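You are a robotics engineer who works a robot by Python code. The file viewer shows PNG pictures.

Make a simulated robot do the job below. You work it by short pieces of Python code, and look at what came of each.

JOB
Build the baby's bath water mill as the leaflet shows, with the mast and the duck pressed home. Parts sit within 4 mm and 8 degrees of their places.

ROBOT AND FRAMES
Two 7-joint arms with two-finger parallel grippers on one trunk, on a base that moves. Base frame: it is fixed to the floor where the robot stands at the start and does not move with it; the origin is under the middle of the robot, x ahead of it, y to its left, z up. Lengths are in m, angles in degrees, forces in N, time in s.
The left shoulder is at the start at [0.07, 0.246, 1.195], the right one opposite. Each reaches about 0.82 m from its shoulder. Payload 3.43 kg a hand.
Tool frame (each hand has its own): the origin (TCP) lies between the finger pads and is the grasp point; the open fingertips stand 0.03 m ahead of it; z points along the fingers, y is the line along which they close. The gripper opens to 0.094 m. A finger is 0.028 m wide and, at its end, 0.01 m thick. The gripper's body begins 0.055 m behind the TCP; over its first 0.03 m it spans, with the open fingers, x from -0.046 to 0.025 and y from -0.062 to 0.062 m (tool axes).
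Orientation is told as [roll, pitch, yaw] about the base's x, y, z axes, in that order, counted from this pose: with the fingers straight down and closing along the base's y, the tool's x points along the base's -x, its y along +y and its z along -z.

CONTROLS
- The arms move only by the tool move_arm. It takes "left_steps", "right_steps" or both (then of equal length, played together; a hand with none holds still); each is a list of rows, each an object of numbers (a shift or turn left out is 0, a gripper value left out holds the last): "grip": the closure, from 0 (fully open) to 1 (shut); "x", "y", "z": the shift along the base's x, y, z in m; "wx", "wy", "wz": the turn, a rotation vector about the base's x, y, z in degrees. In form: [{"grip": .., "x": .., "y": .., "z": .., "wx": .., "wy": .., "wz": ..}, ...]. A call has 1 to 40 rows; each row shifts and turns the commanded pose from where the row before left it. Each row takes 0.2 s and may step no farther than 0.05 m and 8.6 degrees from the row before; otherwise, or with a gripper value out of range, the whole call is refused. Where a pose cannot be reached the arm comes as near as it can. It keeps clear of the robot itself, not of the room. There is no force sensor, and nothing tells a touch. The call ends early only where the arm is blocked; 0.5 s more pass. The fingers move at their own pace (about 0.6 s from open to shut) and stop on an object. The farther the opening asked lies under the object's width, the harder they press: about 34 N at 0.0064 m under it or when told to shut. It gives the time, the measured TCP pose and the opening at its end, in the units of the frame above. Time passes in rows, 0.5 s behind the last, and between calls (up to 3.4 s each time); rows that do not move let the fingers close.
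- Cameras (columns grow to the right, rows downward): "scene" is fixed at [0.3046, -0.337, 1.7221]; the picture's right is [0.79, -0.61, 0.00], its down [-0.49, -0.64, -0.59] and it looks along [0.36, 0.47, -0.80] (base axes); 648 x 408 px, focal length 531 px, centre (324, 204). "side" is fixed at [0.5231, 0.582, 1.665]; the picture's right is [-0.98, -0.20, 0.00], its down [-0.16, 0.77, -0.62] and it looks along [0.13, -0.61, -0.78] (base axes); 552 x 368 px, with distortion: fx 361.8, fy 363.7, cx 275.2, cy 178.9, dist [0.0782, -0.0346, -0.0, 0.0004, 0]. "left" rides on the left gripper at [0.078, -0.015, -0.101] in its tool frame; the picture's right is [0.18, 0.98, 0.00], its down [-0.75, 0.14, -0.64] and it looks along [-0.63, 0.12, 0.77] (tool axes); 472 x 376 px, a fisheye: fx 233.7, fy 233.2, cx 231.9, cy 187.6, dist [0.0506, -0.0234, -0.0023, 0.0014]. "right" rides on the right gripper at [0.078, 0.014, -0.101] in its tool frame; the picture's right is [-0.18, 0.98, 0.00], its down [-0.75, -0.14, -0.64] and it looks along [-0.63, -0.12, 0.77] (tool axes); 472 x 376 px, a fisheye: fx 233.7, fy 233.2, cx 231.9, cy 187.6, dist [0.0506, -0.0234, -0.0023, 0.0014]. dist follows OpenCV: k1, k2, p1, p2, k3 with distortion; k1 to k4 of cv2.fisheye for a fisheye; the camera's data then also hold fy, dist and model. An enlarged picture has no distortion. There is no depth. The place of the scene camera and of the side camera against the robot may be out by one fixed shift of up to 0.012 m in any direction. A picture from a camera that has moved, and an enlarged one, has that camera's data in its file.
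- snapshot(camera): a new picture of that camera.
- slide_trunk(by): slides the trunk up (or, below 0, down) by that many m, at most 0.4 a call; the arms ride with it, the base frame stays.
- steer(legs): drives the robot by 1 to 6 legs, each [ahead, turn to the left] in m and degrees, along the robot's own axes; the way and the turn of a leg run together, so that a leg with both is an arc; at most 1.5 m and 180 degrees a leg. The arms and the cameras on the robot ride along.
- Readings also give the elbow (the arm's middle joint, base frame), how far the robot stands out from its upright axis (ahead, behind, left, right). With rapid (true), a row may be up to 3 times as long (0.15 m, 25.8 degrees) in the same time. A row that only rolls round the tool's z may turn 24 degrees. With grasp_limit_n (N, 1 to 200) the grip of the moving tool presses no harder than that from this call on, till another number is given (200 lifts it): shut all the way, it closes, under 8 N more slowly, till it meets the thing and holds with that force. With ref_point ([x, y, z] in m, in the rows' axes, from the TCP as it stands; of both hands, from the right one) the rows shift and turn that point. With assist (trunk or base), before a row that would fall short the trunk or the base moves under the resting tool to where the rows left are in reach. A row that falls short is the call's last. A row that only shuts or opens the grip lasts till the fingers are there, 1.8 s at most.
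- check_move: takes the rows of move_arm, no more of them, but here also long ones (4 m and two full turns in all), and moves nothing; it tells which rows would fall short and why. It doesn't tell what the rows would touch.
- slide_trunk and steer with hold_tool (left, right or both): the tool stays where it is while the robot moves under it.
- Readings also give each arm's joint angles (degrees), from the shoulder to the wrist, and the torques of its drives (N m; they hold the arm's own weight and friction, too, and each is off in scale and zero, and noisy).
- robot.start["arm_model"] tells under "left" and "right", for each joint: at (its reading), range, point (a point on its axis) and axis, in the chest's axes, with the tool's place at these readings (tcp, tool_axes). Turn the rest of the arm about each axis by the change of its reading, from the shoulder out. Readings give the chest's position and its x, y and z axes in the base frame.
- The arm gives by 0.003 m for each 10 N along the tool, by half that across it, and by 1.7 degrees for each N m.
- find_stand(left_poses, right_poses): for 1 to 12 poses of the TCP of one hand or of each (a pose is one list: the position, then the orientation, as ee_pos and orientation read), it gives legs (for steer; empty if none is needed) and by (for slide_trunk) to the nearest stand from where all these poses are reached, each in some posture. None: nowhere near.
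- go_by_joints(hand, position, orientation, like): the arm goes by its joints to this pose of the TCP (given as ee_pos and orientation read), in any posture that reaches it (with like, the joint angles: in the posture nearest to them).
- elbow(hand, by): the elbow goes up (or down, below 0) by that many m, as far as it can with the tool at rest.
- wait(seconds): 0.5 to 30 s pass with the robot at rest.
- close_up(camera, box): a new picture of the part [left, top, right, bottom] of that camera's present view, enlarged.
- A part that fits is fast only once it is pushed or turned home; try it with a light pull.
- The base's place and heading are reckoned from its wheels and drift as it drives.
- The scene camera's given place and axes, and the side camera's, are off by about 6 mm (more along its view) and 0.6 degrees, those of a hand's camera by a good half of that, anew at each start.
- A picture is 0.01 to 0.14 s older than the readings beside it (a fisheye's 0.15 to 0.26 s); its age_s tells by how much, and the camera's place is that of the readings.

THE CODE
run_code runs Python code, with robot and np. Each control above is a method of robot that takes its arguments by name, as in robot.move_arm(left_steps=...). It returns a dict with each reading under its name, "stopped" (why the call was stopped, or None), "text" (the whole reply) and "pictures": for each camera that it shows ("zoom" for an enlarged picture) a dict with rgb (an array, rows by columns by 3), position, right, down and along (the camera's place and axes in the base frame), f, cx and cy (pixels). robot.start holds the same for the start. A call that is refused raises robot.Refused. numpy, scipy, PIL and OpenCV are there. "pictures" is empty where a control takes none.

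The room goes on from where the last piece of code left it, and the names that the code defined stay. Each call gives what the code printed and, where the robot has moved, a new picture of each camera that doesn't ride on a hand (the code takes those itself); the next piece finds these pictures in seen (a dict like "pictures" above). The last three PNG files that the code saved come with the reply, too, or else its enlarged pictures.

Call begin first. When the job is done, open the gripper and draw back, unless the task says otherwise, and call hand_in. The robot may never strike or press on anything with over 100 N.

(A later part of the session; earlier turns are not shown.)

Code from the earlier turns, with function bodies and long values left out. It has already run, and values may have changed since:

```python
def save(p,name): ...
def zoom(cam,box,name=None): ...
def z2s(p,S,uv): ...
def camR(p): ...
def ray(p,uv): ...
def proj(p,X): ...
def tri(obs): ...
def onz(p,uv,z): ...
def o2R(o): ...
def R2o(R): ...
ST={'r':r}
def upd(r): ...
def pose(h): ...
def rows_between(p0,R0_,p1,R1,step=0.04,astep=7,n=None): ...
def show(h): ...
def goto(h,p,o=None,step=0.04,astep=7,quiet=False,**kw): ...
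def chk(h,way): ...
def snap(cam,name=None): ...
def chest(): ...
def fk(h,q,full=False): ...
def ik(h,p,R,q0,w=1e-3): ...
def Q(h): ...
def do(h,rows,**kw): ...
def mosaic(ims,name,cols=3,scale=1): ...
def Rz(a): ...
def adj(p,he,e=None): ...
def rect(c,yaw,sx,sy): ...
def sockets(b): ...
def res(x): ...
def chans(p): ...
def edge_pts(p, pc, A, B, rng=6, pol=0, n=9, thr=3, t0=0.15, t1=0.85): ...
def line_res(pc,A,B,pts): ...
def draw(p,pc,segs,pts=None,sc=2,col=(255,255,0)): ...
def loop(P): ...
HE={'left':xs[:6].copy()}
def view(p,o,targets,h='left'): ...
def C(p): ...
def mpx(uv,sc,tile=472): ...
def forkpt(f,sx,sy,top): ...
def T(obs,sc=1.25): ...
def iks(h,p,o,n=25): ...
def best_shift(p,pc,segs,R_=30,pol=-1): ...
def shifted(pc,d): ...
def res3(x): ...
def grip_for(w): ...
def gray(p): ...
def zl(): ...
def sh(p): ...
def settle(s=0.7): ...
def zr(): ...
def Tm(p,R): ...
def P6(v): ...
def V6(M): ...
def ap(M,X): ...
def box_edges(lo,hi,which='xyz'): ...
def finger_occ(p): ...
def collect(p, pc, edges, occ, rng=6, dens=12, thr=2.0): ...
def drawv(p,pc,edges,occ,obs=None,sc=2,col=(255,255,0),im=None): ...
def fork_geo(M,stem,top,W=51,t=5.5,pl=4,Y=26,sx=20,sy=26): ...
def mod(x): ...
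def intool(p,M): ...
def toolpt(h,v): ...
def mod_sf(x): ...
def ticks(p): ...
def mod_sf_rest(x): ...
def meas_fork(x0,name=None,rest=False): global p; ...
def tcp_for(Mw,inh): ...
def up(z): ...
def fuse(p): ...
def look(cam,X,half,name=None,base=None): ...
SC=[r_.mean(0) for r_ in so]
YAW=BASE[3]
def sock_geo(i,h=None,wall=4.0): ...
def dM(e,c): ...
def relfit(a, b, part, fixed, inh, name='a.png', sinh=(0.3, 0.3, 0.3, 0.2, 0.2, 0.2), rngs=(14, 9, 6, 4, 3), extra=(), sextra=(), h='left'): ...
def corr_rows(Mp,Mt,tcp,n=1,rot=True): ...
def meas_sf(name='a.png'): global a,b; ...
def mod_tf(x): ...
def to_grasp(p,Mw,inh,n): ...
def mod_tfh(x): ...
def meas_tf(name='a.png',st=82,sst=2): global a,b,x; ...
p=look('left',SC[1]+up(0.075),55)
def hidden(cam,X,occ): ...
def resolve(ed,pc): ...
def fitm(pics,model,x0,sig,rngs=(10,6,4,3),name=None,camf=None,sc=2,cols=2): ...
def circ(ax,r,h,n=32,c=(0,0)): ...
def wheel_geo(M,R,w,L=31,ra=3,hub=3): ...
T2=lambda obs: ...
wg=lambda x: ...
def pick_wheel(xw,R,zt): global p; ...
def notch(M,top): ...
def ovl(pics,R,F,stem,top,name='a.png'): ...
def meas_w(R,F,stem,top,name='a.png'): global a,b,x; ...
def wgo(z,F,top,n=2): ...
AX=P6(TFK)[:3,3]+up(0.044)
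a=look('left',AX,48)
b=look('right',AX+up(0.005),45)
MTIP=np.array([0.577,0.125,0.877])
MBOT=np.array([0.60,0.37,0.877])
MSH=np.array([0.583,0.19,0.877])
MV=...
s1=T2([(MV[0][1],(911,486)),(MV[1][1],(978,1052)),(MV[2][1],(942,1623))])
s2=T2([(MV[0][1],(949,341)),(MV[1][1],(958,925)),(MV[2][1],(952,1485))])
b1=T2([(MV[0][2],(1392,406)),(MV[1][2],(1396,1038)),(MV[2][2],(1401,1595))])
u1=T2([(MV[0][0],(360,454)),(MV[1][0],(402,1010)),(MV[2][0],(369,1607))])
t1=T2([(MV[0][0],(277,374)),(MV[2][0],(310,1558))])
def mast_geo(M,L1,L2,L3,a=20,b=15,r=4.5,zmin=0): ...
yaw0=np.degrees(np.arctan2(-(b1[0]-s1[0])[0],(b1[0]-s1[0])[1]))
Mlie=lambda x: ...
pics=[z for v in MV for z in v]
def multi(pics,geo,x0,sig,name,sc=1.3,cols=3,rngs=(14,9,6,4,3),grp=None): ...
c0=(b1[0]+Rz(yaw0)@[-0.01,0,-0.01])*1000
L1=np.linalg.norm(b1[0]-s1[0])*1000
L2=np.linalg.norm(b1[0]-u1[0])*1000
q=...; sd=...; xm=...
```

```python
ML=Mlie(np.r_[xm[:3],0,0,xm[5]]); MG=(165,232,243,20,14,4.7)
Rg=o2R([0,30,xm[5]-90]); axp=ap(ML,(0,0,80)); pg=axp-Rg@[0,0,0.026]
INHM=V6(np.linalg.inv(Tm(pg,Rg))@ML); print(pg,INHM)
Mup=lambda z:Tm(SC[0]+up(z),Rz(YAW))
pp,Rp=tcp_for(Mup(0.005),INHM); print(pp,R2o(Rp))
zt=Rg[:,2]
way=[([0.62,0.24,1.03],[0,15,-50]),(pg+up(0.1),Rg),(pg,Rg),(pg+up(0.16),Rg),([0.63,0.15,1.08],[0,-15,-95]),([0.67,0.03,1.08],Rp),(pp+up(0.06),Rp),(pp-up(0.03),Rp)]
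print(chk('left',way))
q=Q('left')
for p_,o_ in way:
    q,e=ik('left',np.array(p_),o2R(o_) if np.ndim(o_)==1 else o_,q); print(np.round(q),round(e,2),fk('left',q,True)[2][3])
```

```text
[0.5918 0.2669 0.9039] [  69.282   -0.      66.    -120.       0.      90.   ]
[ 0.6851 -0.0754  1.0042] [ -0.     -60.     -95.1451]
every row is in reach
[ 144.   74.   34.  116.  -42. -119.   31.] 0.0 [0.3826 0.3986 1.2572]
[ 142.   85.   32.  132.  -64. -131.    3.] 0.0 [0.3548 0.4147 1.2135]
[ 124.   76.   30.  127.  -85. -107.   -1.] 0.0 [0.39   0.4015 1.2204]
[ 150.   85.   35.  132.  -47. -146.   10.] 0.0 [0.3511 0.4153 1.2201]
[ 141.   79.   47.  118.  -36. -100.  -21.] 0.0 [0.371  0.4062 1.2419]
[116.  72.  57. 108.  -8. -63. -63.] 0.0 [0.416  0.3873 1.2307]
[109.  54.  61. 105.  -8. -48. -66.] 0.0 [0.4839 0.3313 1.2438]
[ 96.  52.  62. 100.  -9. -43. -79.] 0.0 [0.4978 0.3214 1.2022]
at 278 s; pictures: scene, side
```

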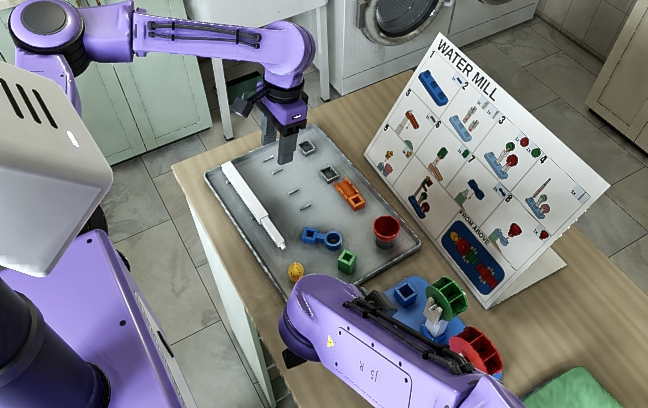

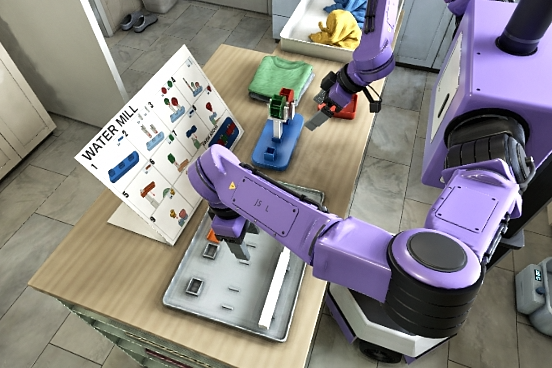

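```python
do('left',[{'grip':grip_for(0.05)}])
goto('left',*way[0]); goto('left',pg+up(0.1),Rg); goto('left',pg+up(0.03),Rg,step=0.02); settle()
def meas_ml(name=None):
    global p
    p=look('left',ap(ML,(0,0,60)),75)
    x,sd,q=fitm([p],lambda x:mast_geo(Mlie(x),*MG),np.r_[xm[:3],0,0,xm[5]],[2,2,1,.1,0,.3],rngs=(14,9,6,4,3),name=name,sc=1.4); it=intool(p,Mlie(x)); print(x,q,it); return x,it
x,it=meas_ml()
do('left',to_grasp(p,Mlie(x),INHM,4)); settle(); x,it=meas_ml('a.png'); show('left')
look('scene',ap(ML,(0,0,90)),40,'b.png')
```

```text
left t 280.4 pos [0.6198, 0.2389, 1.0292] ori [0.1, 15.0, -49.9] w 0.0501 q [145.0, 73.8, 32.7, 115.6, -41.8, -118.4, 31.1] tau [8.69, -7.66, 7.2, -1.57, -0.12, -0.03, 0.09] stopped None
left t 282.2 pos [0.5906, 0.2673, 1.0049] ori [-0.1, 30.1, -95.4] w 0.0501 q [142.3, 84.8, 31.6, 131.6, -63.9, -131.7, 3.0] tau [7.05, -7.4, 6.18, 0.03, -0.39, -0.21, 0.04] stopped None
left t 283.5 pos [0.5904, 0.2666, 0.9335] ori [-0.2, 30.3, -95.3] w 0.0501 q [131.6, 79.0, 27.8, 128.6, -79.9, -113.1, -0.9] tau [7.0, -5.66, 6.37, 0.33, -0.36, -0.11, 0.05] stopped None
[600.8021 360.5496 881.2074   0.0009   0.      -5.5117] (77, 0.12) [  56.0398    1.9717   92.8764 -120.0841    0.0375   90.151 ]
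[601.4107 359.3989 880.4668   0.008    0.      -5.431 ] (77, 0.3) [  67.9443   -0.6731   64.6334 -120.0318    0.0191   90.1451]
left t 286.2 pos [0.5933, 0.268, 0.9025] ori [0.0, 30.1, -95.3] w 0.0501 q [126.4, 76.0, 27.8, 126.1, -84.7, -106.2, -2.0] tau [7.59, -5.06, 5.7, 0.08, -0.26, -0.16, 0.17] stopped None
at 286 s; pictures: scene, side, a.png, b.png
```

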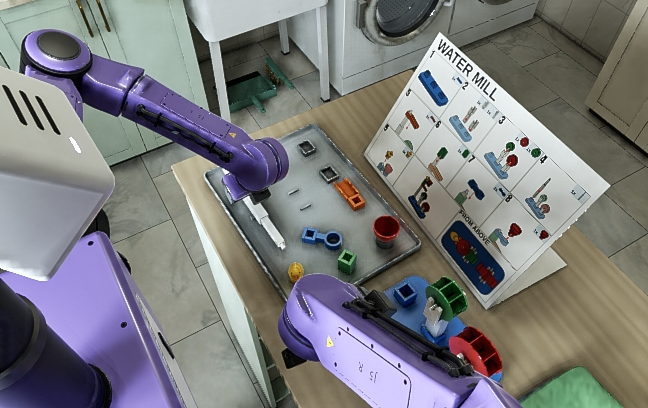

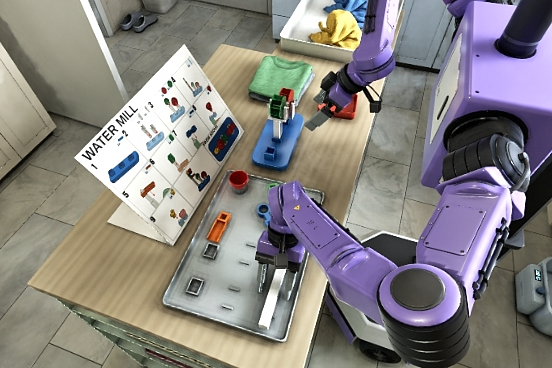

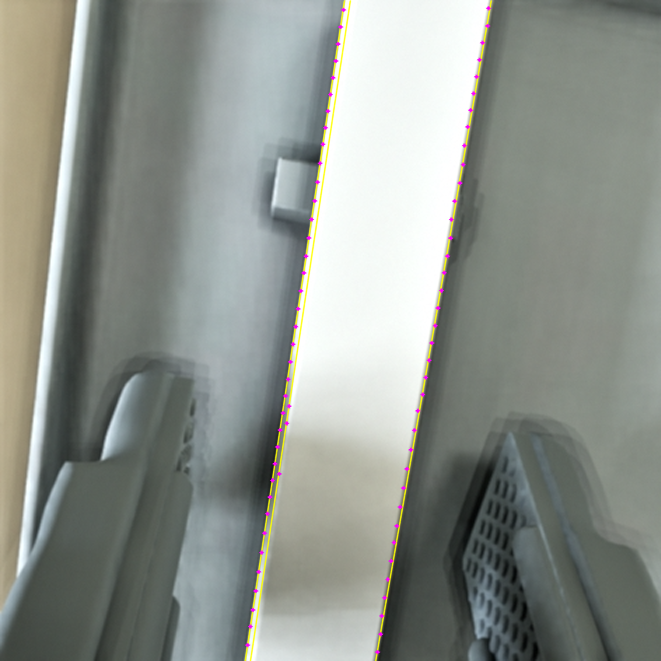

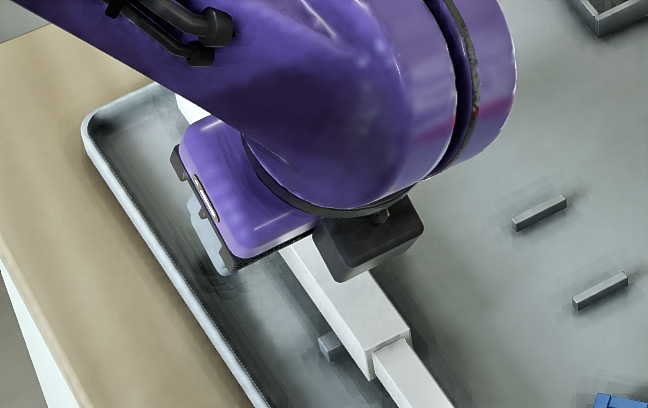

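```python
do('left',[{'grip':1.0}],grasp_limit_n=34); settle(); show('left')
do('left',[{'z':0.005}]*3+[{'z':0.03}]*2); settle(); show('left')
p=look('left',toolpt('left',[40,0,50]),75)
x,sd,q=fitm([p],lambda x:mast_geo(Tm(*p['tcp'])@P6(x),*MG),it,[1,2,1,1,.5,1],rngs=(14,9,6,4,3),name='a.png',sc=1.4); print(x,q)
assert 0.017<ST['r']['left_width']<0.022
goto('left',pg+up(0.17),Rg,step=0.03)
goto('left',[0.63,0.17,1.08],[0,-15,-95],astep=5); goto('left',[0.65,0.08,1.08],Rp,astep=5); settle(); show('left')
```

```text
left t 287.5 pos [0.5935, 0.2681, 0.9023] ori [0.0, 30.0, -95.4] w 0.0191 q [126.4, 76.0, 27.8, 126.1, -84.8, -106.1, -2.2] tau [7.82, -5.36, 5.89, -0.14, -0.26, -0.27, 0.15] stopped None
left t 289.8 pos [0.5942, 0.2695, 0.978] ori [0.1, 30.2, -95.4] w 0.0191 q [141.0, 83.4, 28.4, 130.3, -70.0, -125.0, 0.1] tau [6.87, -6.88, 6.48, -0.26, -0.36, -0.16, 0.13] stopped None
[  68.7254   -0.2841   64.5712 -120.0994    0.7052   89.6992] (77, 0.31)
left t 291.1 pos [0.5933, 0.265, 1.0747] ori [-0.2, 29.5, -95.6] w 0.0191 q [156.1, 83.0, 31.3, 130.5, -43.5, -146.3, 9.7] tau [6.85, -9.08, 6.76, -1.67, -0.25, -0.19, 0.19] stopped None
left t 293.7 pos [0.6303, 0.172, 1.079] ori [0.3, -14.9, -95.1] w 0.0191 q [148.2, 82.0, 41.0, 117.4, -35.1, -103.8, -22.8] tau [8.58, -8.19, 7.36, -1.43, 0.12, 0.45, 0.16] stopped None
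left t 296.3 pos [0.6497, 0.0796, 1.0812] ori [-0.4, -59.8, -95.0] w 0.0191 q [132.2, 79.4, 41.9, 110.2, -5.7, -71.4, -62.5] tau [9.14, -6.09, 7.48, -0.75, 0.71, 0.5, 0.16] stopped None
left t 297.0 pos [0.6497, 0.0795, 1.0812] ori [-0.4, -59.8, -95.0] w 0.0191 q [132.2, 79.4, 41.9, 110.2, -5.7, -71.5, -62.4] tau [8.49, -7.18, 7.53, -0.66, 0.73, 0.5, 0.12] stopped None
at 297 s; pictures: scene, side, a.png
```

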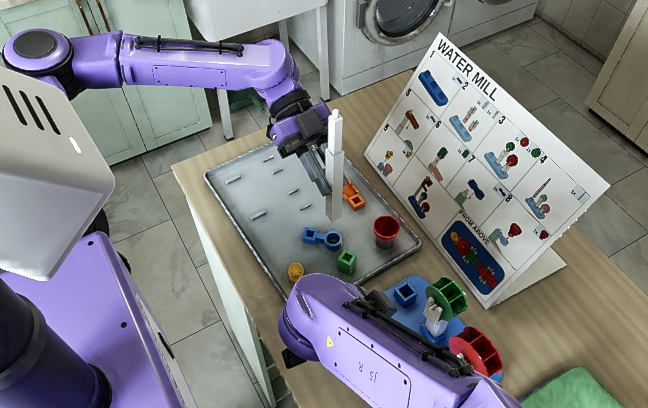

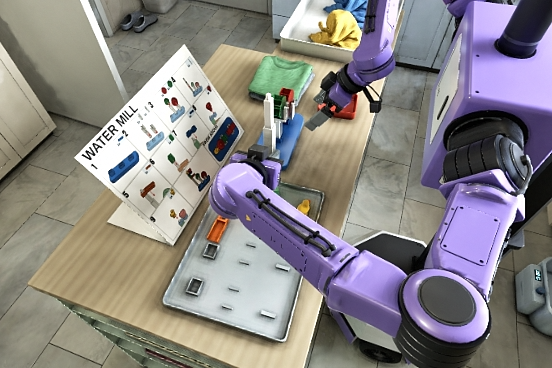

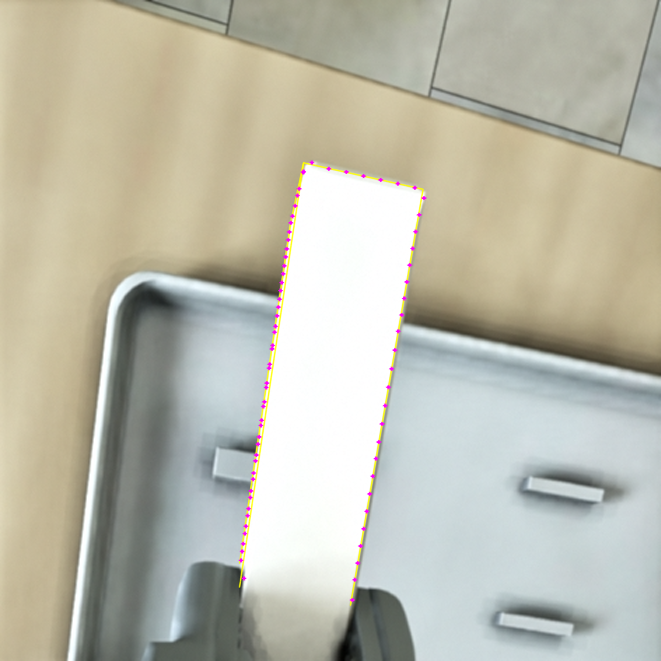

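```python
INH=x.copy()
goto('right',[0.57,-0.085,1.0],[0,-33,-5]); goto('right',[0.57,-0.085,0.947],[0,-33,-5])
pT,RT=tcp_for(Mup(0.008),INH); print(pT,R2o(RT))
goto('left',pT+[0.003,0.03,0.06],RT,step=0.03); goto('left',pT+up(0.03),RT,step=0.015); goto('left',pT,RT,step=0.01)
def meas_m(name='a.png',sinh=(.5,.3,.5,.5,.3,.3)):
    global a,b,x
    settle(); a=look('left',SC[0]+up(0.025),48); b=look('right',SC[0]+up(0.008),38)
    Mp,x,sd,q=relfit(a,b,lambda M:mast_geo(M,*MG),lambda:sock_geo(0),INH,name=name,sinh=sinh)
    rel=V6(np.linalg.inv(Tm(SC[0],Rz(YAW)))@Mp); print('rel',rel,q,'inh',x[:6],'err',x[6:9],x[12:15],'tau',ST['r']['left_joint torques']); return Mp,rel
Mb,rel=meas_m()
```

```text
right t 298.0 pos [0.569, -0.0847, 1.0004] ori [-0.3, -32.9, -4.5] w 0.0935 q [124.2, -0.2, 64.2, 117.0, 56.5, 77.5, -84.5] tau [10.34, 4.44, 6.82, -3.2, -0.49, 0.02, -0.01] stopped None
right t 299.1 pos [0.5712, -0.0866, 0.9468] ori [0.1, -33.1, -5.2] w 0.0935 q [118.7, -4.1, 58.6, 115.4, 49.6, 74.8, -77.0] tau [10.32, 3.85, 6.11, -2.52, -0.44, 0.08, -0.01] stopped None
[ 0.6857 -0.0765  1.006 ] [ -0.1863 -59.9029 -95.7449]
left t 300.6 pos [0.6874, -0.0465, 1.0639] ori [-0.4, -60.4, -95.3] w 0.0191 q [116.6, 55.7, 52.0, 103.9, 0.5, -51.7, -72.2] tau [12.39, -1.71, 7.42, -1.46, 0.53, 0.49, 0.07] stopped None
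left t 301.7 pos [0.6847, -0.077, 1.036] ori [0.1, -59.8, -95.7] w 0.0191 q [111.9, 50.8, 53.2, 103.2, -0.2, -45.2, -76.1] tau [12.12, -1.63, 7.69, -1.39, 0.38, 0.51, 0.15] stopped None
left t 302.9 pos [0.6866, -0.0765, 1.0075] ori [0.1, -59.9, -96.2] w 0.0191 q [107.2, 49.9, 53.9, 101.0, 0.2, -44.9, -80.2] tau [12.9, -0.7, 7.82, -1.41, 0.52, 0.32, 0.11] stopped None
rel [ 2.2496  2.1999  8.2405 -0.0618 -0.0177 -0.8137] (266, 0.39) inh [  69.2176    0.0152   64.2899 -120.2175    0.1244   89.8863] err [ 0.1488  0.6667 -1.0932] [-0.5456  0.2727 -0.1473] tau [12.65, -0.71, 7.73, -1.16, 0.6, 0.38, 0.08]
at 304 s; pictures: scene, side, a.png
```

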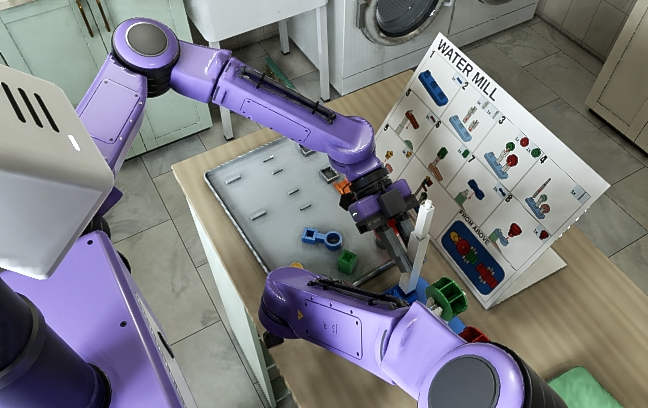

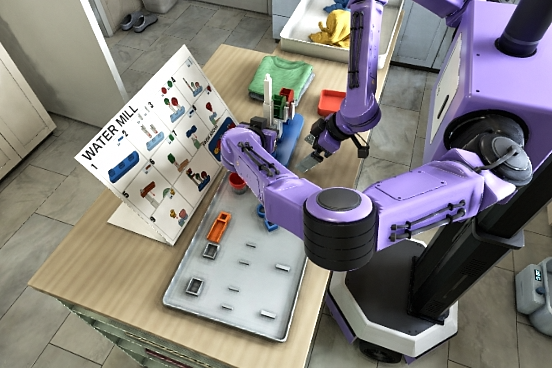

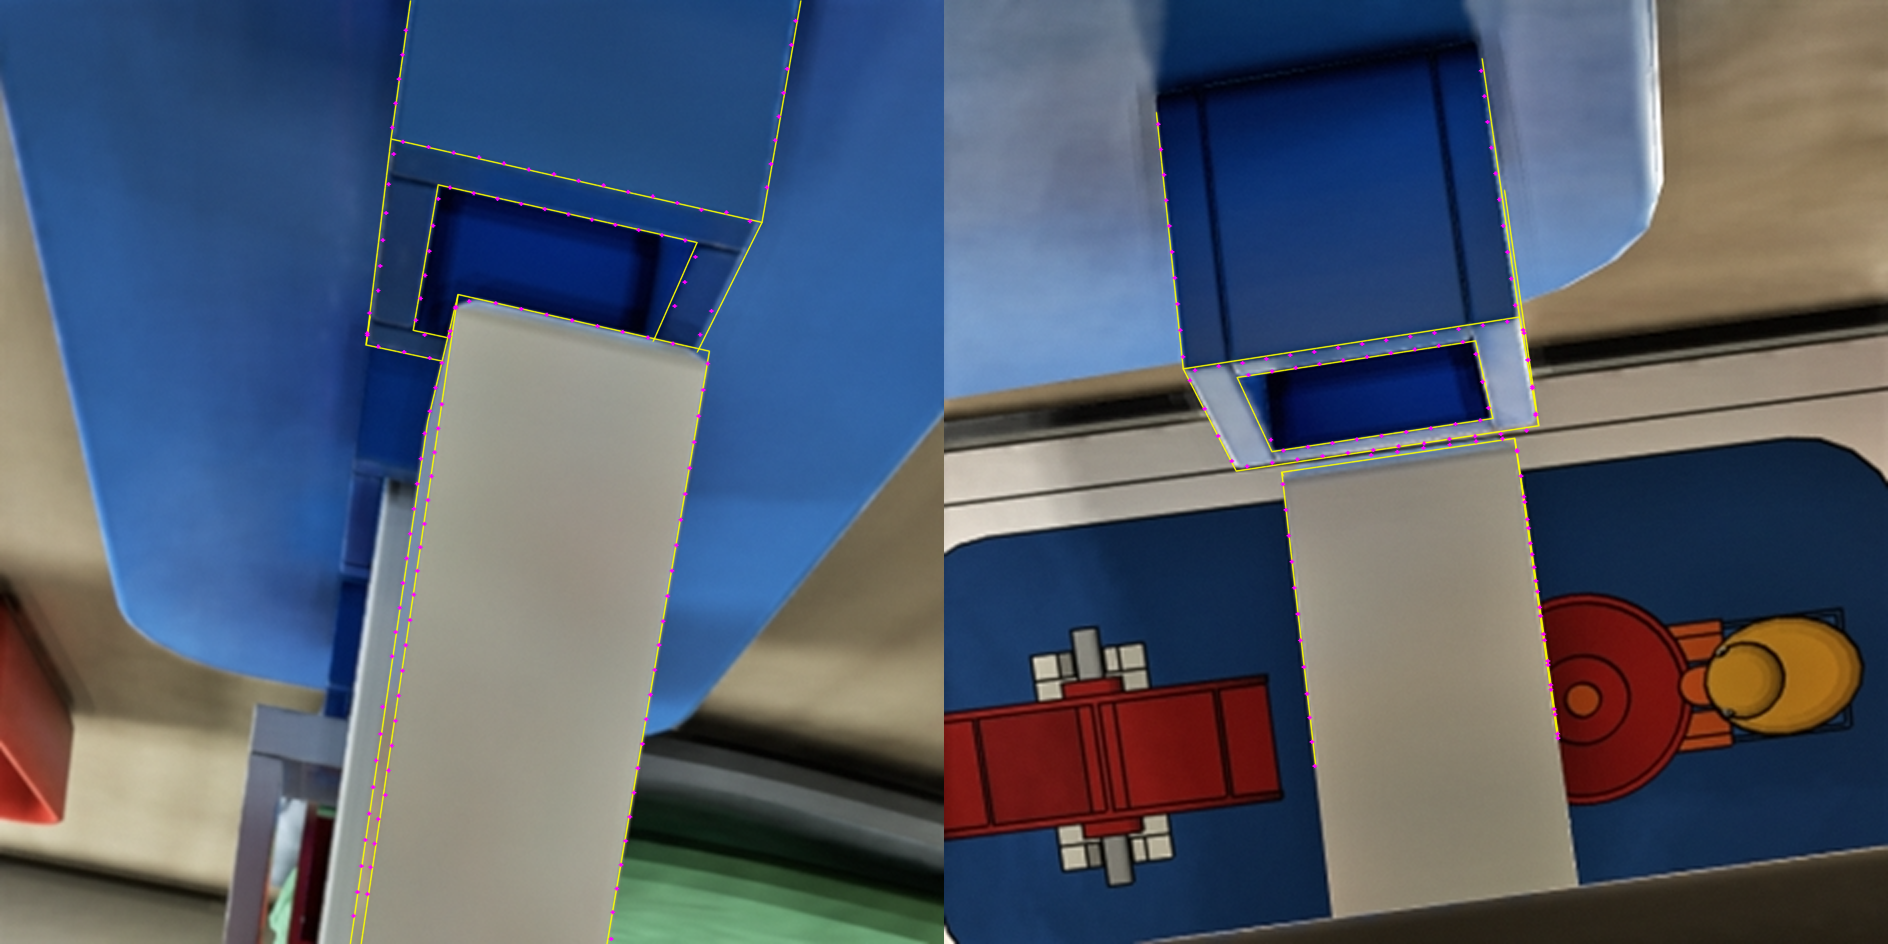

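```python
INH=x[:6].copy()
for i in range(4):
    do('left',corr_rows(Mb,Mup(0.002),a['tcp'],n=2,rot=np.abs(rel[3:]).max()>0.6)); Mb,rel=meas_m(None)
    if np.abs(rel[:2]).max()<0.5: break
z0=rel[2]; do('left',[{'z':-(z0+3)/3000}]*3); Mb,rel=meas_m('a.png',(.1,.1,.1,.2,.2,.2))
```

```text
rel [-2.3901  0.6336  1.7847  0.2308 -0.3387 -0.1585] (230, 0.45) inh [  69.1208   -0.8062   64.8188 -120.1594    0.2953   90.5977] err [ 0.3489  0.8012 -1.1884] [-0.5046  0.5648 -0.9123] tau [12.56, -0.87, 7.78, -1.26, 0.56, 0.34, 0.12]
rel [ 1.0109 -0.5751  1.6263  0.2984  0.4139 -0.1569] (242, 0.21) inh [  69.2141   -0.0037   64.2299 -120.1408   -0.0174   89.9596] err [ 0.2221  0.4945 -0.9794] [-0.72    0.429  -1.3539] tau [12.68, -1.11, 7.68, -1.48, 0.5, 0.33, 0.12]
rel [-0.2967  0.4524  2.7841  0.2787  0.345  -0.1718] (255, 0.3) inh [  69.2405    0.013    64.3679 -120.0691   -0.0366   89.9862] err [-0.2953 -0.099  -1.1656] [-0.4712  0.2965 -0.1254] tau [12.56, -1.01, 7.32, -1.35, 0.47, 0.32, 0.15]
rel [-0.0765  0.2476 -2.9899  0.0919  0.3799 -0.1197] (242, 0.33) inh [  69.2178    0.0172   64.2897 -120.1945    0.0705   89.9379] err [-0.4085  0.1407 -1.0324] [-0.5459  0.4358 -1.3923] tau [12.63, -1.22, 7.52, -1.31, 0.44, 0.33, 0.14]
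at 310 s; pictures: scene, side, a.png
```

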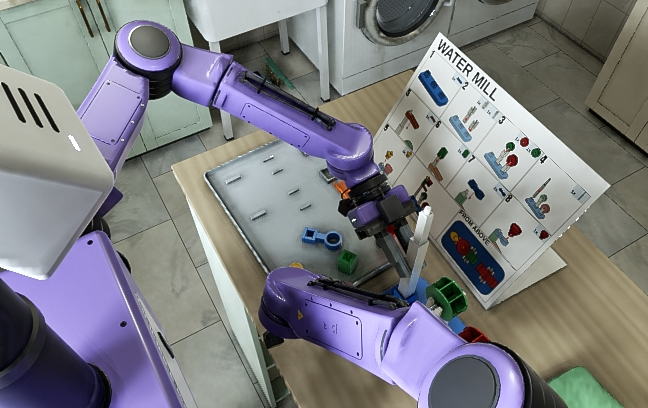

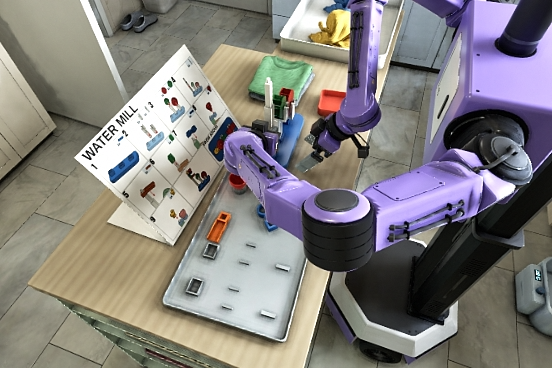

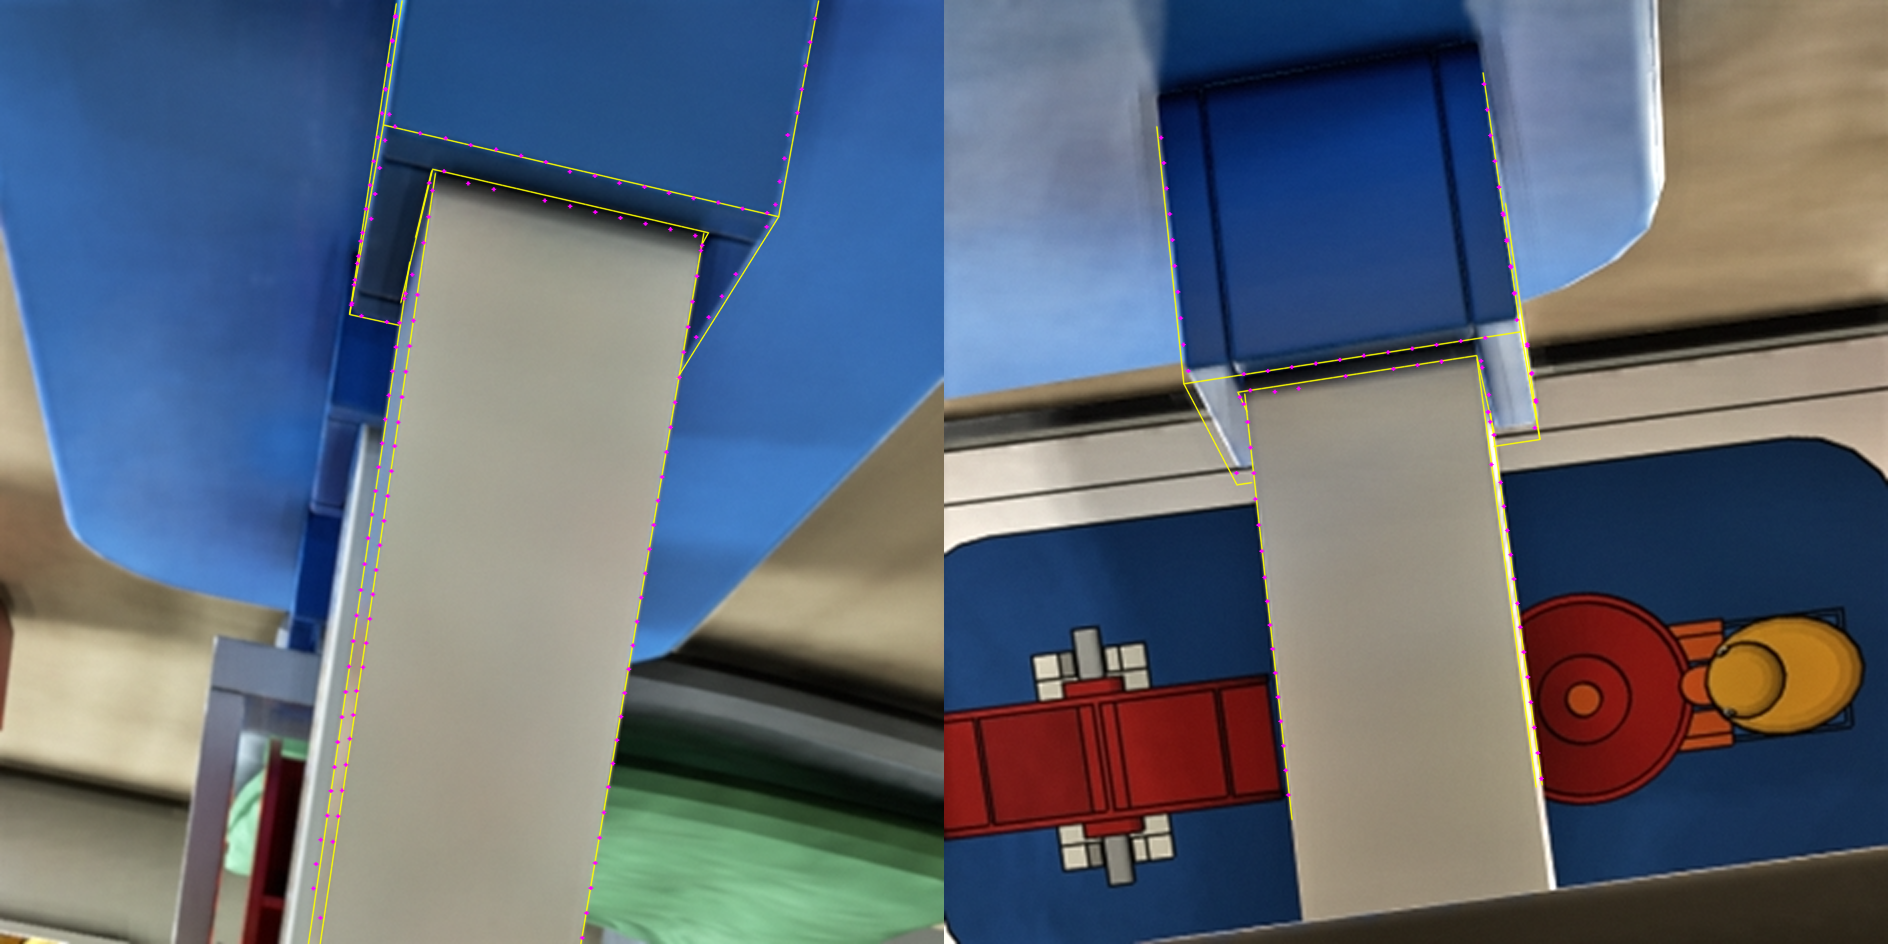

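```python
def tau(h,n=6):
    T_=[]
    for i in range(n): settle(0.5); T_.append(ST['r'][h+'_joint torques'])
    return np.mean(T_,0)
def force(h,t0,t=None,n=6):
    t=tau(h,n) if t is None else t; P,R,pts,axs=fk(h,Q(h),True); Jv=np.array([np.cross(a_,P-p_) for a_,p_ in zip(axs,pts)])
    w=np.array([1/.3,1/.35,1/.25,1/.25,1/.06,1/.06,1/.04])[:,None]
    A=np.r_[np.c_[Jv,axs]*w,np.c_[np.zeros((3,3)),np.eye(3)/0.15]]; b_=np.r_[-(t-t0)*w[:,0],0,0,0]
    return np.round(np.linalg.lstsq(A,b_,rcond=None)[0][:3],1)
t0=tau('left')
for d in [5,5,4,3,3,2,2,2]:
    z0=rel[2]; do('left',[{'z':-d/2000}]*2); Mb,rel=meas_m('a.png',(.1,.1,.1,.2,.2,.2)); F=force('left',t0); print(d,ST['r']['left_ee_pos'],F)
    if F[2]>5: break
```

```text
rel [ 0.2514  0.1915 -8.1803  0.1611  0.3476 -0.1451] (242, 0.38) inh [  69.2165    0.0089   64.2918 -120.1948    0.0752   89.9612] err [-0.3869  0.1663 -1.136 ] [-0.3578  0.459  -0.0356] tau [12.34, -0.3, 7.38, -1.08, 0.49, 0.37, 0.13]
5 [0.6864, -0.0771, 0.991] [ 0.1  0.3 -0.1]
rel [  0.1743   0.2029 -13.4877   0.1111   0.3537  -0.1116] (230, 0.29) inh [  69.2228    0.0339   64.2811 -120.1906    0.0736   89.9503] err [ 0.0269  0.1448 -0.6106] [-0.6076  0.4328 -1.4168] tau [12.79, -0.56, 7.59, -1.23, 0.43, 0.37, 0.16]
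5 [0.686, -0.0772, 0.9848] [-0.3  0.1 -0.4]
rel [  0.247    0.1149 -17.6275   0.0925   0.1863   0.051 ] (227, 0.28) inh [  69.2213    0.0279   64.2836 -120.2143    0.0948   89.9409] err [-0.1269  0.4256 -1.0763] [-0.7186  0.3226 -1.3009] tau [12.08, -0.17, 6.97, -0.68, 0.35, 0.21, 0.19]
4 [0.6856, -0.0778, 0.9818] [ 0.9 -0.8 -0. ]
rel [  0.2008   0.1322 -20.0182   0.0417   0.3333  -0.0811] (230, 0.31) inh [  69.2258    0.0507   64.276  -120.1996    0.0765   89.9069] err [ 0.1106  0.8657 -0.5722] [-0.6251  0.4714 -1.3351] tau [12.91, -0.59, 7.31, -1.24, 0.45, 0.29, 0.13]
3 [0.6855, -0.0778, 0.9787] [ 0.3 -0.4 -0.6]
rel [  0.3228   0.1509 -23.1695   0.0984   0.4178  -0.0826] (228, 0.29) inh [  69.2203    0.0356   64.2853 -120.1584    0.0711   89.8996] err [-0.7684  0.4031 -1.0634] [-0.5845  0.4522 -1.4118] tau [12.88, -0.23, 7.4, -1.11, 0.53, 0.33, 0.14]
3 [0.6866, -0.0782, 0.9756] [ 0.  -0.3 -0.6]
rel [  0.3402   0.1253 -25.0385  -0.0275   0.0452  -0.0167] (220, 0.26) inh [  69.2149    0.0274   64.2946 -120.1861    0.1207   89.9193] err [ 0.9383  0.1168 -0.7169] [-0.5226  0.3969 -1.331 ] tau [12.05, -0.59, 6.88, -0.49, 0.28, 0.16, 0.23]
2 [0.6848, -0.0779, 0.9738] [ 1.2 -1.2  0.7]
rel [  0.3374   0.087  -25.0726  -0.0564   0.1052  -0.04  ] (218, 0.25) inh [  69.2176    0.0354   64.29   -120.1999    0.1048   89.9052] err [ 0.9954  0.0396 -0.7261] [-0.7207  0.6146 -1.8611] tau [10.03, -0.72, 5.29, -0.76, -0.07, 0.18, 0.09]
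2 [0.6849, -0.0779, 0.9738] [ 0.4 -0.5  4.6]
rel [  0.3693   0.0248 -25.0804  -0.1105   0.0509   0.0477] (211, 0.27) inh [  69.216     0.0388   64.2927 -120.1888    0.1111   89.9078] err [ 0.9646  0.0375 -0.7432] [-0.7259  0.7536 -1.8062] tau [9.06, -0.8, 4.3, -1.1, -0.51, 0.21, 0.16]
2 [0.6848, -0.0778, 0.9738] [-0.   0.   8.5]
at 349 s; pictures: scene, side, a.png
```

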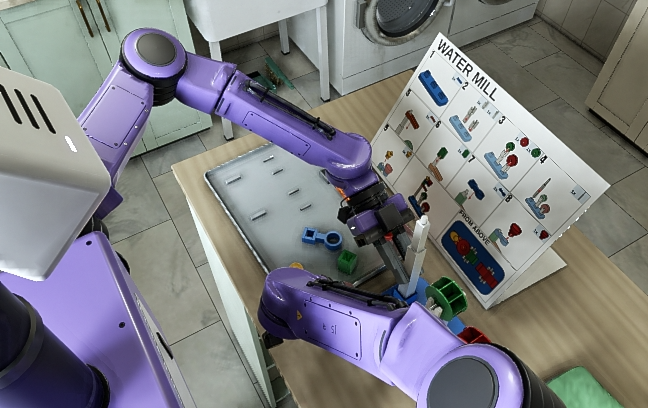

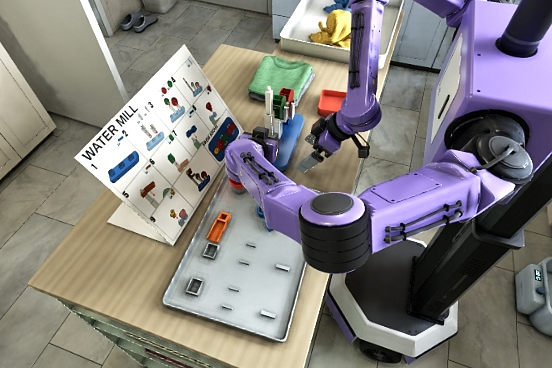

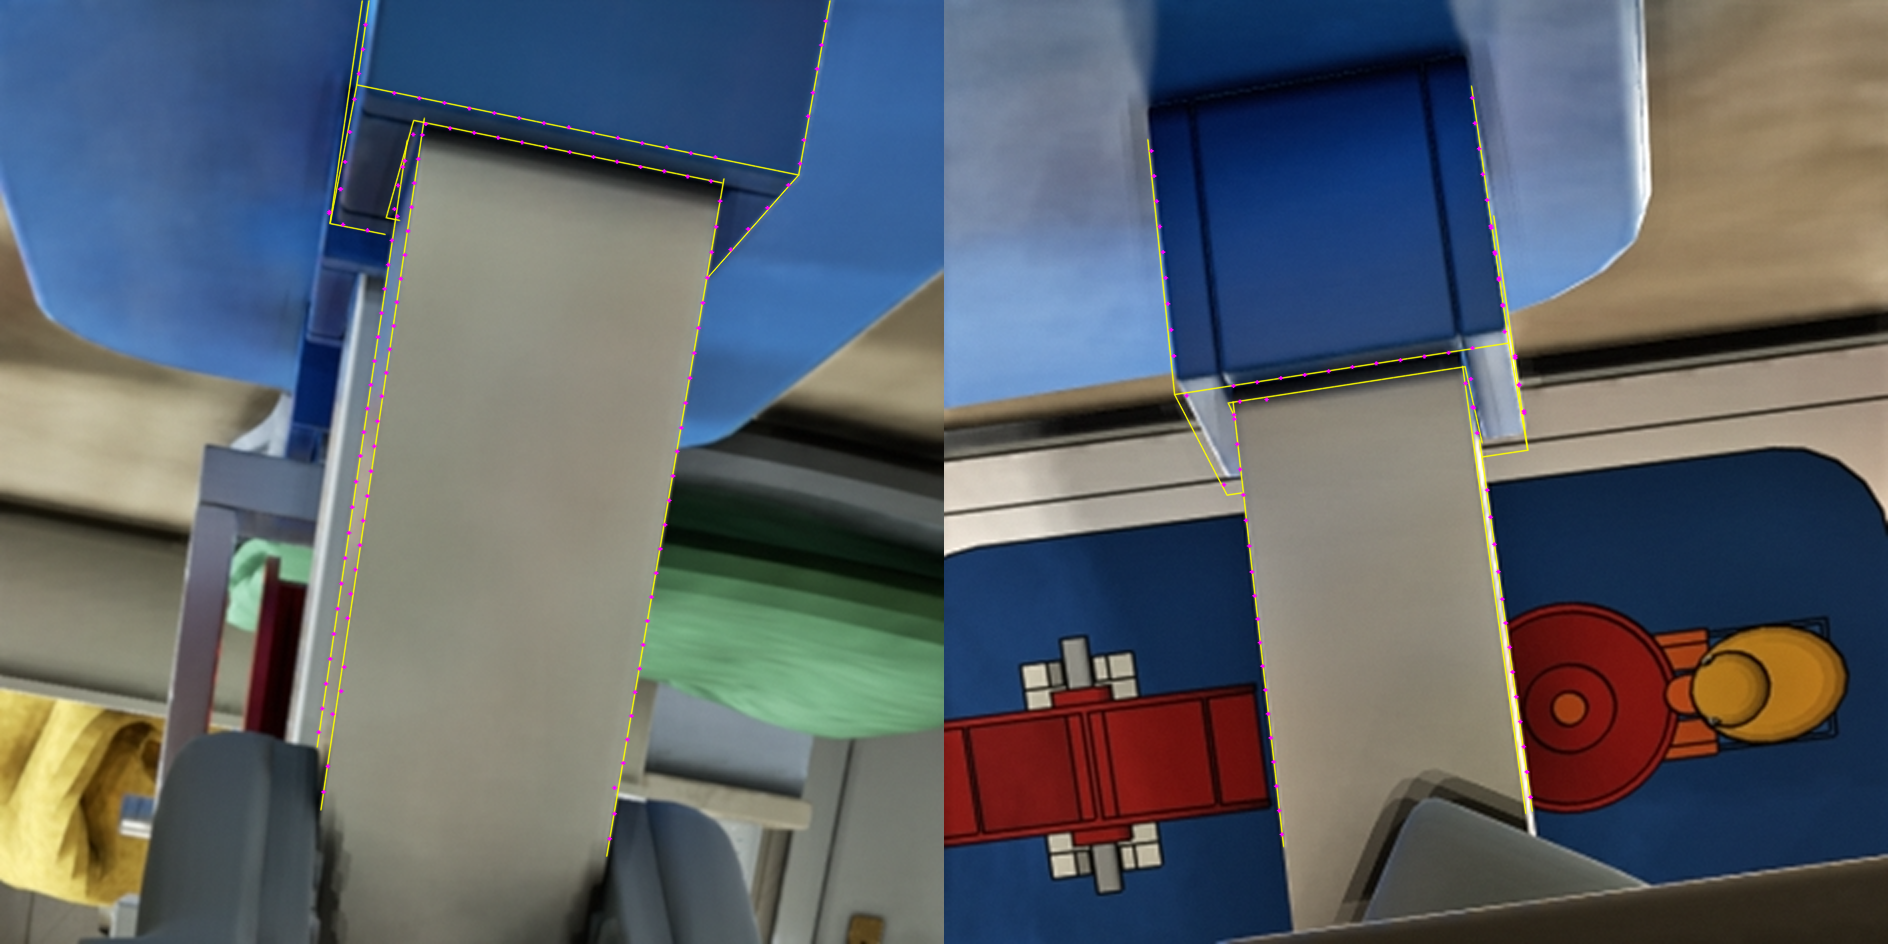

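```python
pressed=4.3
for d in [2,2,2,2,2]:
    do('left',[{'z':-d/2000}]*2); pressed+=d; Mb,rel=meas_m('a.png',(.5,.1,.5,.4,.2,.2)); F=force('left',t0,n=4); print(pressed,ST['r']['left_ee_pos'],ST['r']['left_orientation'],F)
    if F[2]>24 or ST['bad']: break
```

```text
rel [  0.4249   0.0049 -25.0918  -0.1399  -0.0174   0.1698] (215, 0.27) inh [  69.2145    0.033    64.2955 -120.202     0.1083   89.9189] err [ 0.8815  0.0501 -0.7888] [-0.7748  0.8939 -1.6906] tau [7.0, -1.03, 2.07, -0.77, -0.95, 0.21, 0.11]
6.3 [0.6848, -0.0778, 0.9738] [0.2, -59.9, -95.1] [-0.2 -0.  12.5]
rel [  0.4981  -0.0851 -25.1487  -0.1505  -0.0455   0.2231] (216, 0.25) inh [  69.2735    0.041    64.1945 -120.1782    0.0751   89.922 ] err [ 0.5465  0.088  -0.7526] [-0.8105  0.7997 -1.6822] tau [5.39, -0.73, 0.41, -1.21, -1.34, 0.14, 0.1]
8.3 [0.6848, -0.0778, 0.9738] [0.2, -59.9, -95.1] [ 0.1  0.1 16.4]
rel [  0.4616  -0.0834 -25.1248  -0.2055  -0.0497   0.0843] (212, 0.25) inh [  69.2555    0.011    64.2248 -120.1664    0.1186   89.9023] err [ 0.5894  0.2203 -0.7504] [-0.6204  0.298  -1.2869] tau [3.78, -1.1, -1.24, -1.07, -1.66, 0.05, 0.06]
10.3 [0.6848, -0.0777, 0.9738] [0.2, -60.1, -95.3] [-0.4  0.6 20. ]
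rel [  0.4737  -0.1483 -25.1565  -0.3149  -0.0451   0.0933] (217, 0.29) inh [  69.3417   -0.0234   64.0748 -120.1139    0.1386   89.8772] err [ 0.2572  0.2796 -0.9616] [-0.5274  0.2815 -1.4641] tau [2.07, -1.34, -2.21, -1.43, -2.12, 0.03, 0.11]
12.3 [0.6848, -0.0777, 0.9736] [0.2, -60.3, -95.6] [-0.3  0.8 23.5]
rel [  0.4938  -0.2311 -25.1537  -0.3737  -0.1344   0.0366] (221, 0.31) inh [  69.3505   -0.0419   64.0585 -120.0487    0.1216   89.8904] err [ 0.0456  0.4591 -1.2976] [-0.566   0.2867 -1.4249] tau [1.36, -1.99, -2.66, -0.43, -2.21, -0.02, 0.11]
14.3 [0.6847, -0.0778, 0.9735] [0.2, -60.4, -95.6] [ 0.4  2.2 25. ]
at 366 s; pictures: scene, side, a.png
```

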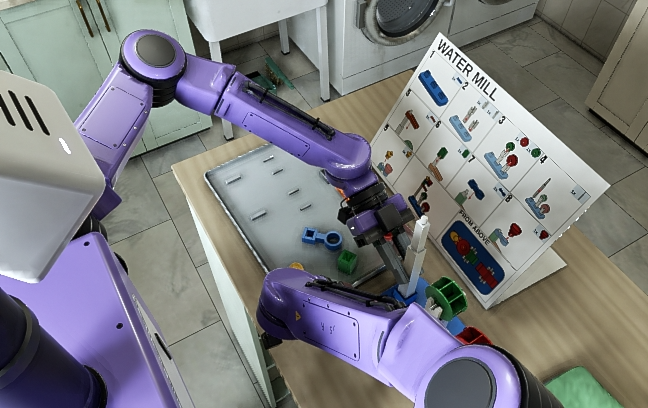

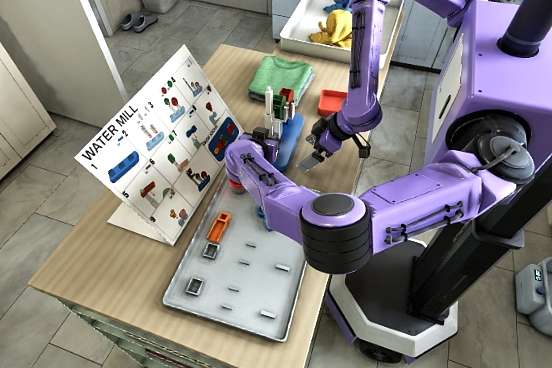

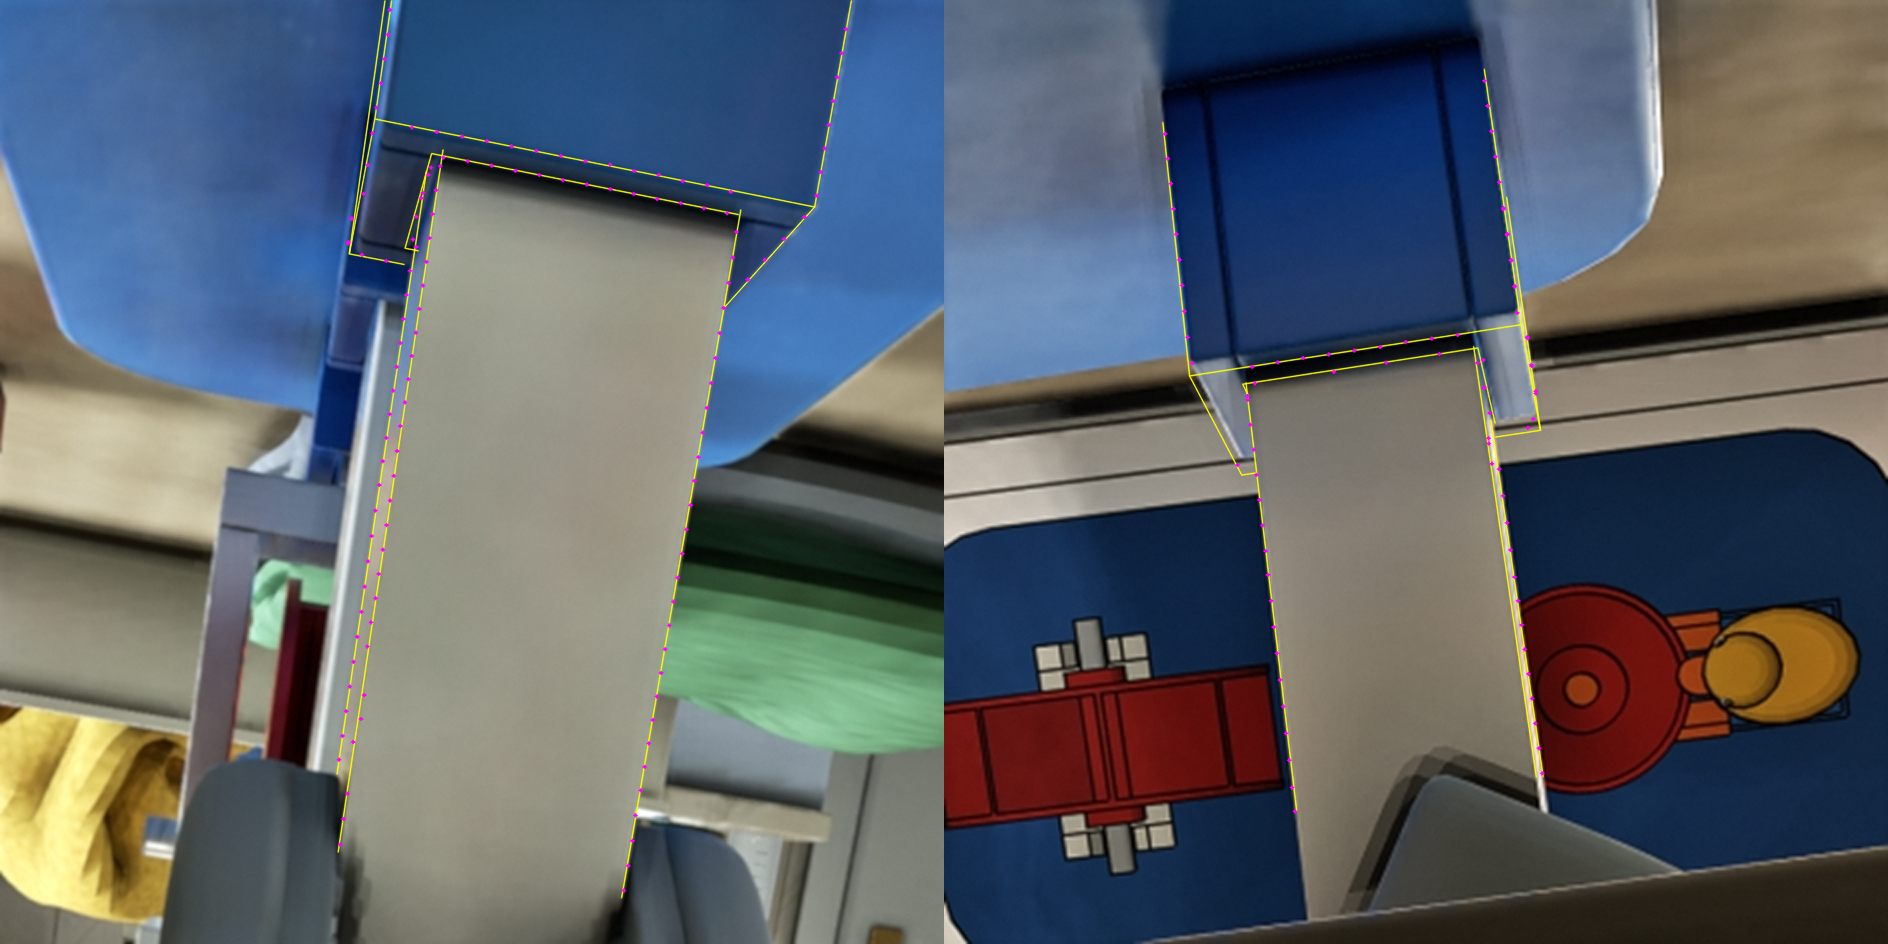

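```python
do('left',[{'z':0.0035}]*4); Mb,rel=meas_m(None,(.5,.1,.5,.4,.2,.2)); F=force('left',t0,n=4); print(ST['r']['left_ee_pos'],F)
def fixzoom(cam,box):
    p=zoom(cam,box); return p
u,v=proj(snap('right'),SC[0])[0]; boxR=[int(u-45),int(v-45),int(u+45),int(v+45)]
r0=fixzoom('right',boxR); rs=[r0]
for d in [1.2,1.2]:
    do('left',[{'z':d/1000}]); Mb,rel=meas_m(None,(.5,.1,.5,.4,.2,.2)); F=force('left',t0,n=6); print(ST['r']['left_ee_pos'],F); rs.append(fixzoom('right',boxR))
mosaic(rs,'a.png',scale=1.3)
```

```text
rel [ -0.0645  -0.1237 -23.8415  -0.031    0.0799  -0.0648] (219, 0.36) inh [  69.3812   -0.0087   64.0064 -120.028     0.0836   89.9239] err [-0.8186 -0.4933 -0.9368] [-0.6916 -0.2223 -1.1867] tau [13.48, -0.29, 8.17, -1.39, 0.66, 0.37, 0.24]
[0.686, -0.0765, 0.9752] [ 0.5 -0.5 -1.9]
rel [ -0.0962  -0.1413 -23.9776   0.0184   0.029    0.0483] (231, 0.35) inh [  69.4819    0.0202   63.8339 -120.0818    0.0729   89.9413] err [-1.0243  0.7095 -0.6706] [-0.5511 -0.1547 -1.4211] tau [13.61, 0.03, 7.82, -1.11, 0.68, 0.23, 0.25]
[0.6857, -0.0783, 0.9745] [ 1.  -1.1 -2.8]
rel [ -0.1117  -0.054  -23.9686   0.2727   0.1224  -0.0821] (230, 0.35) inh [  69.4153    0.0357   63.9487 -120.0574    0.0969   89.9246] err [-0.33    0.6703 -1.9032] [-0.7492 -0.0967 -2.1755] tau [13.78, -0.26, 8.56, -1.23, 0.83, 0.35, 0.22]
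[0.6848, -0.0781, 0.9757] [ 0.6 -0.9 -3.3]
at 378 s; pictures: scene, side, a.png
```

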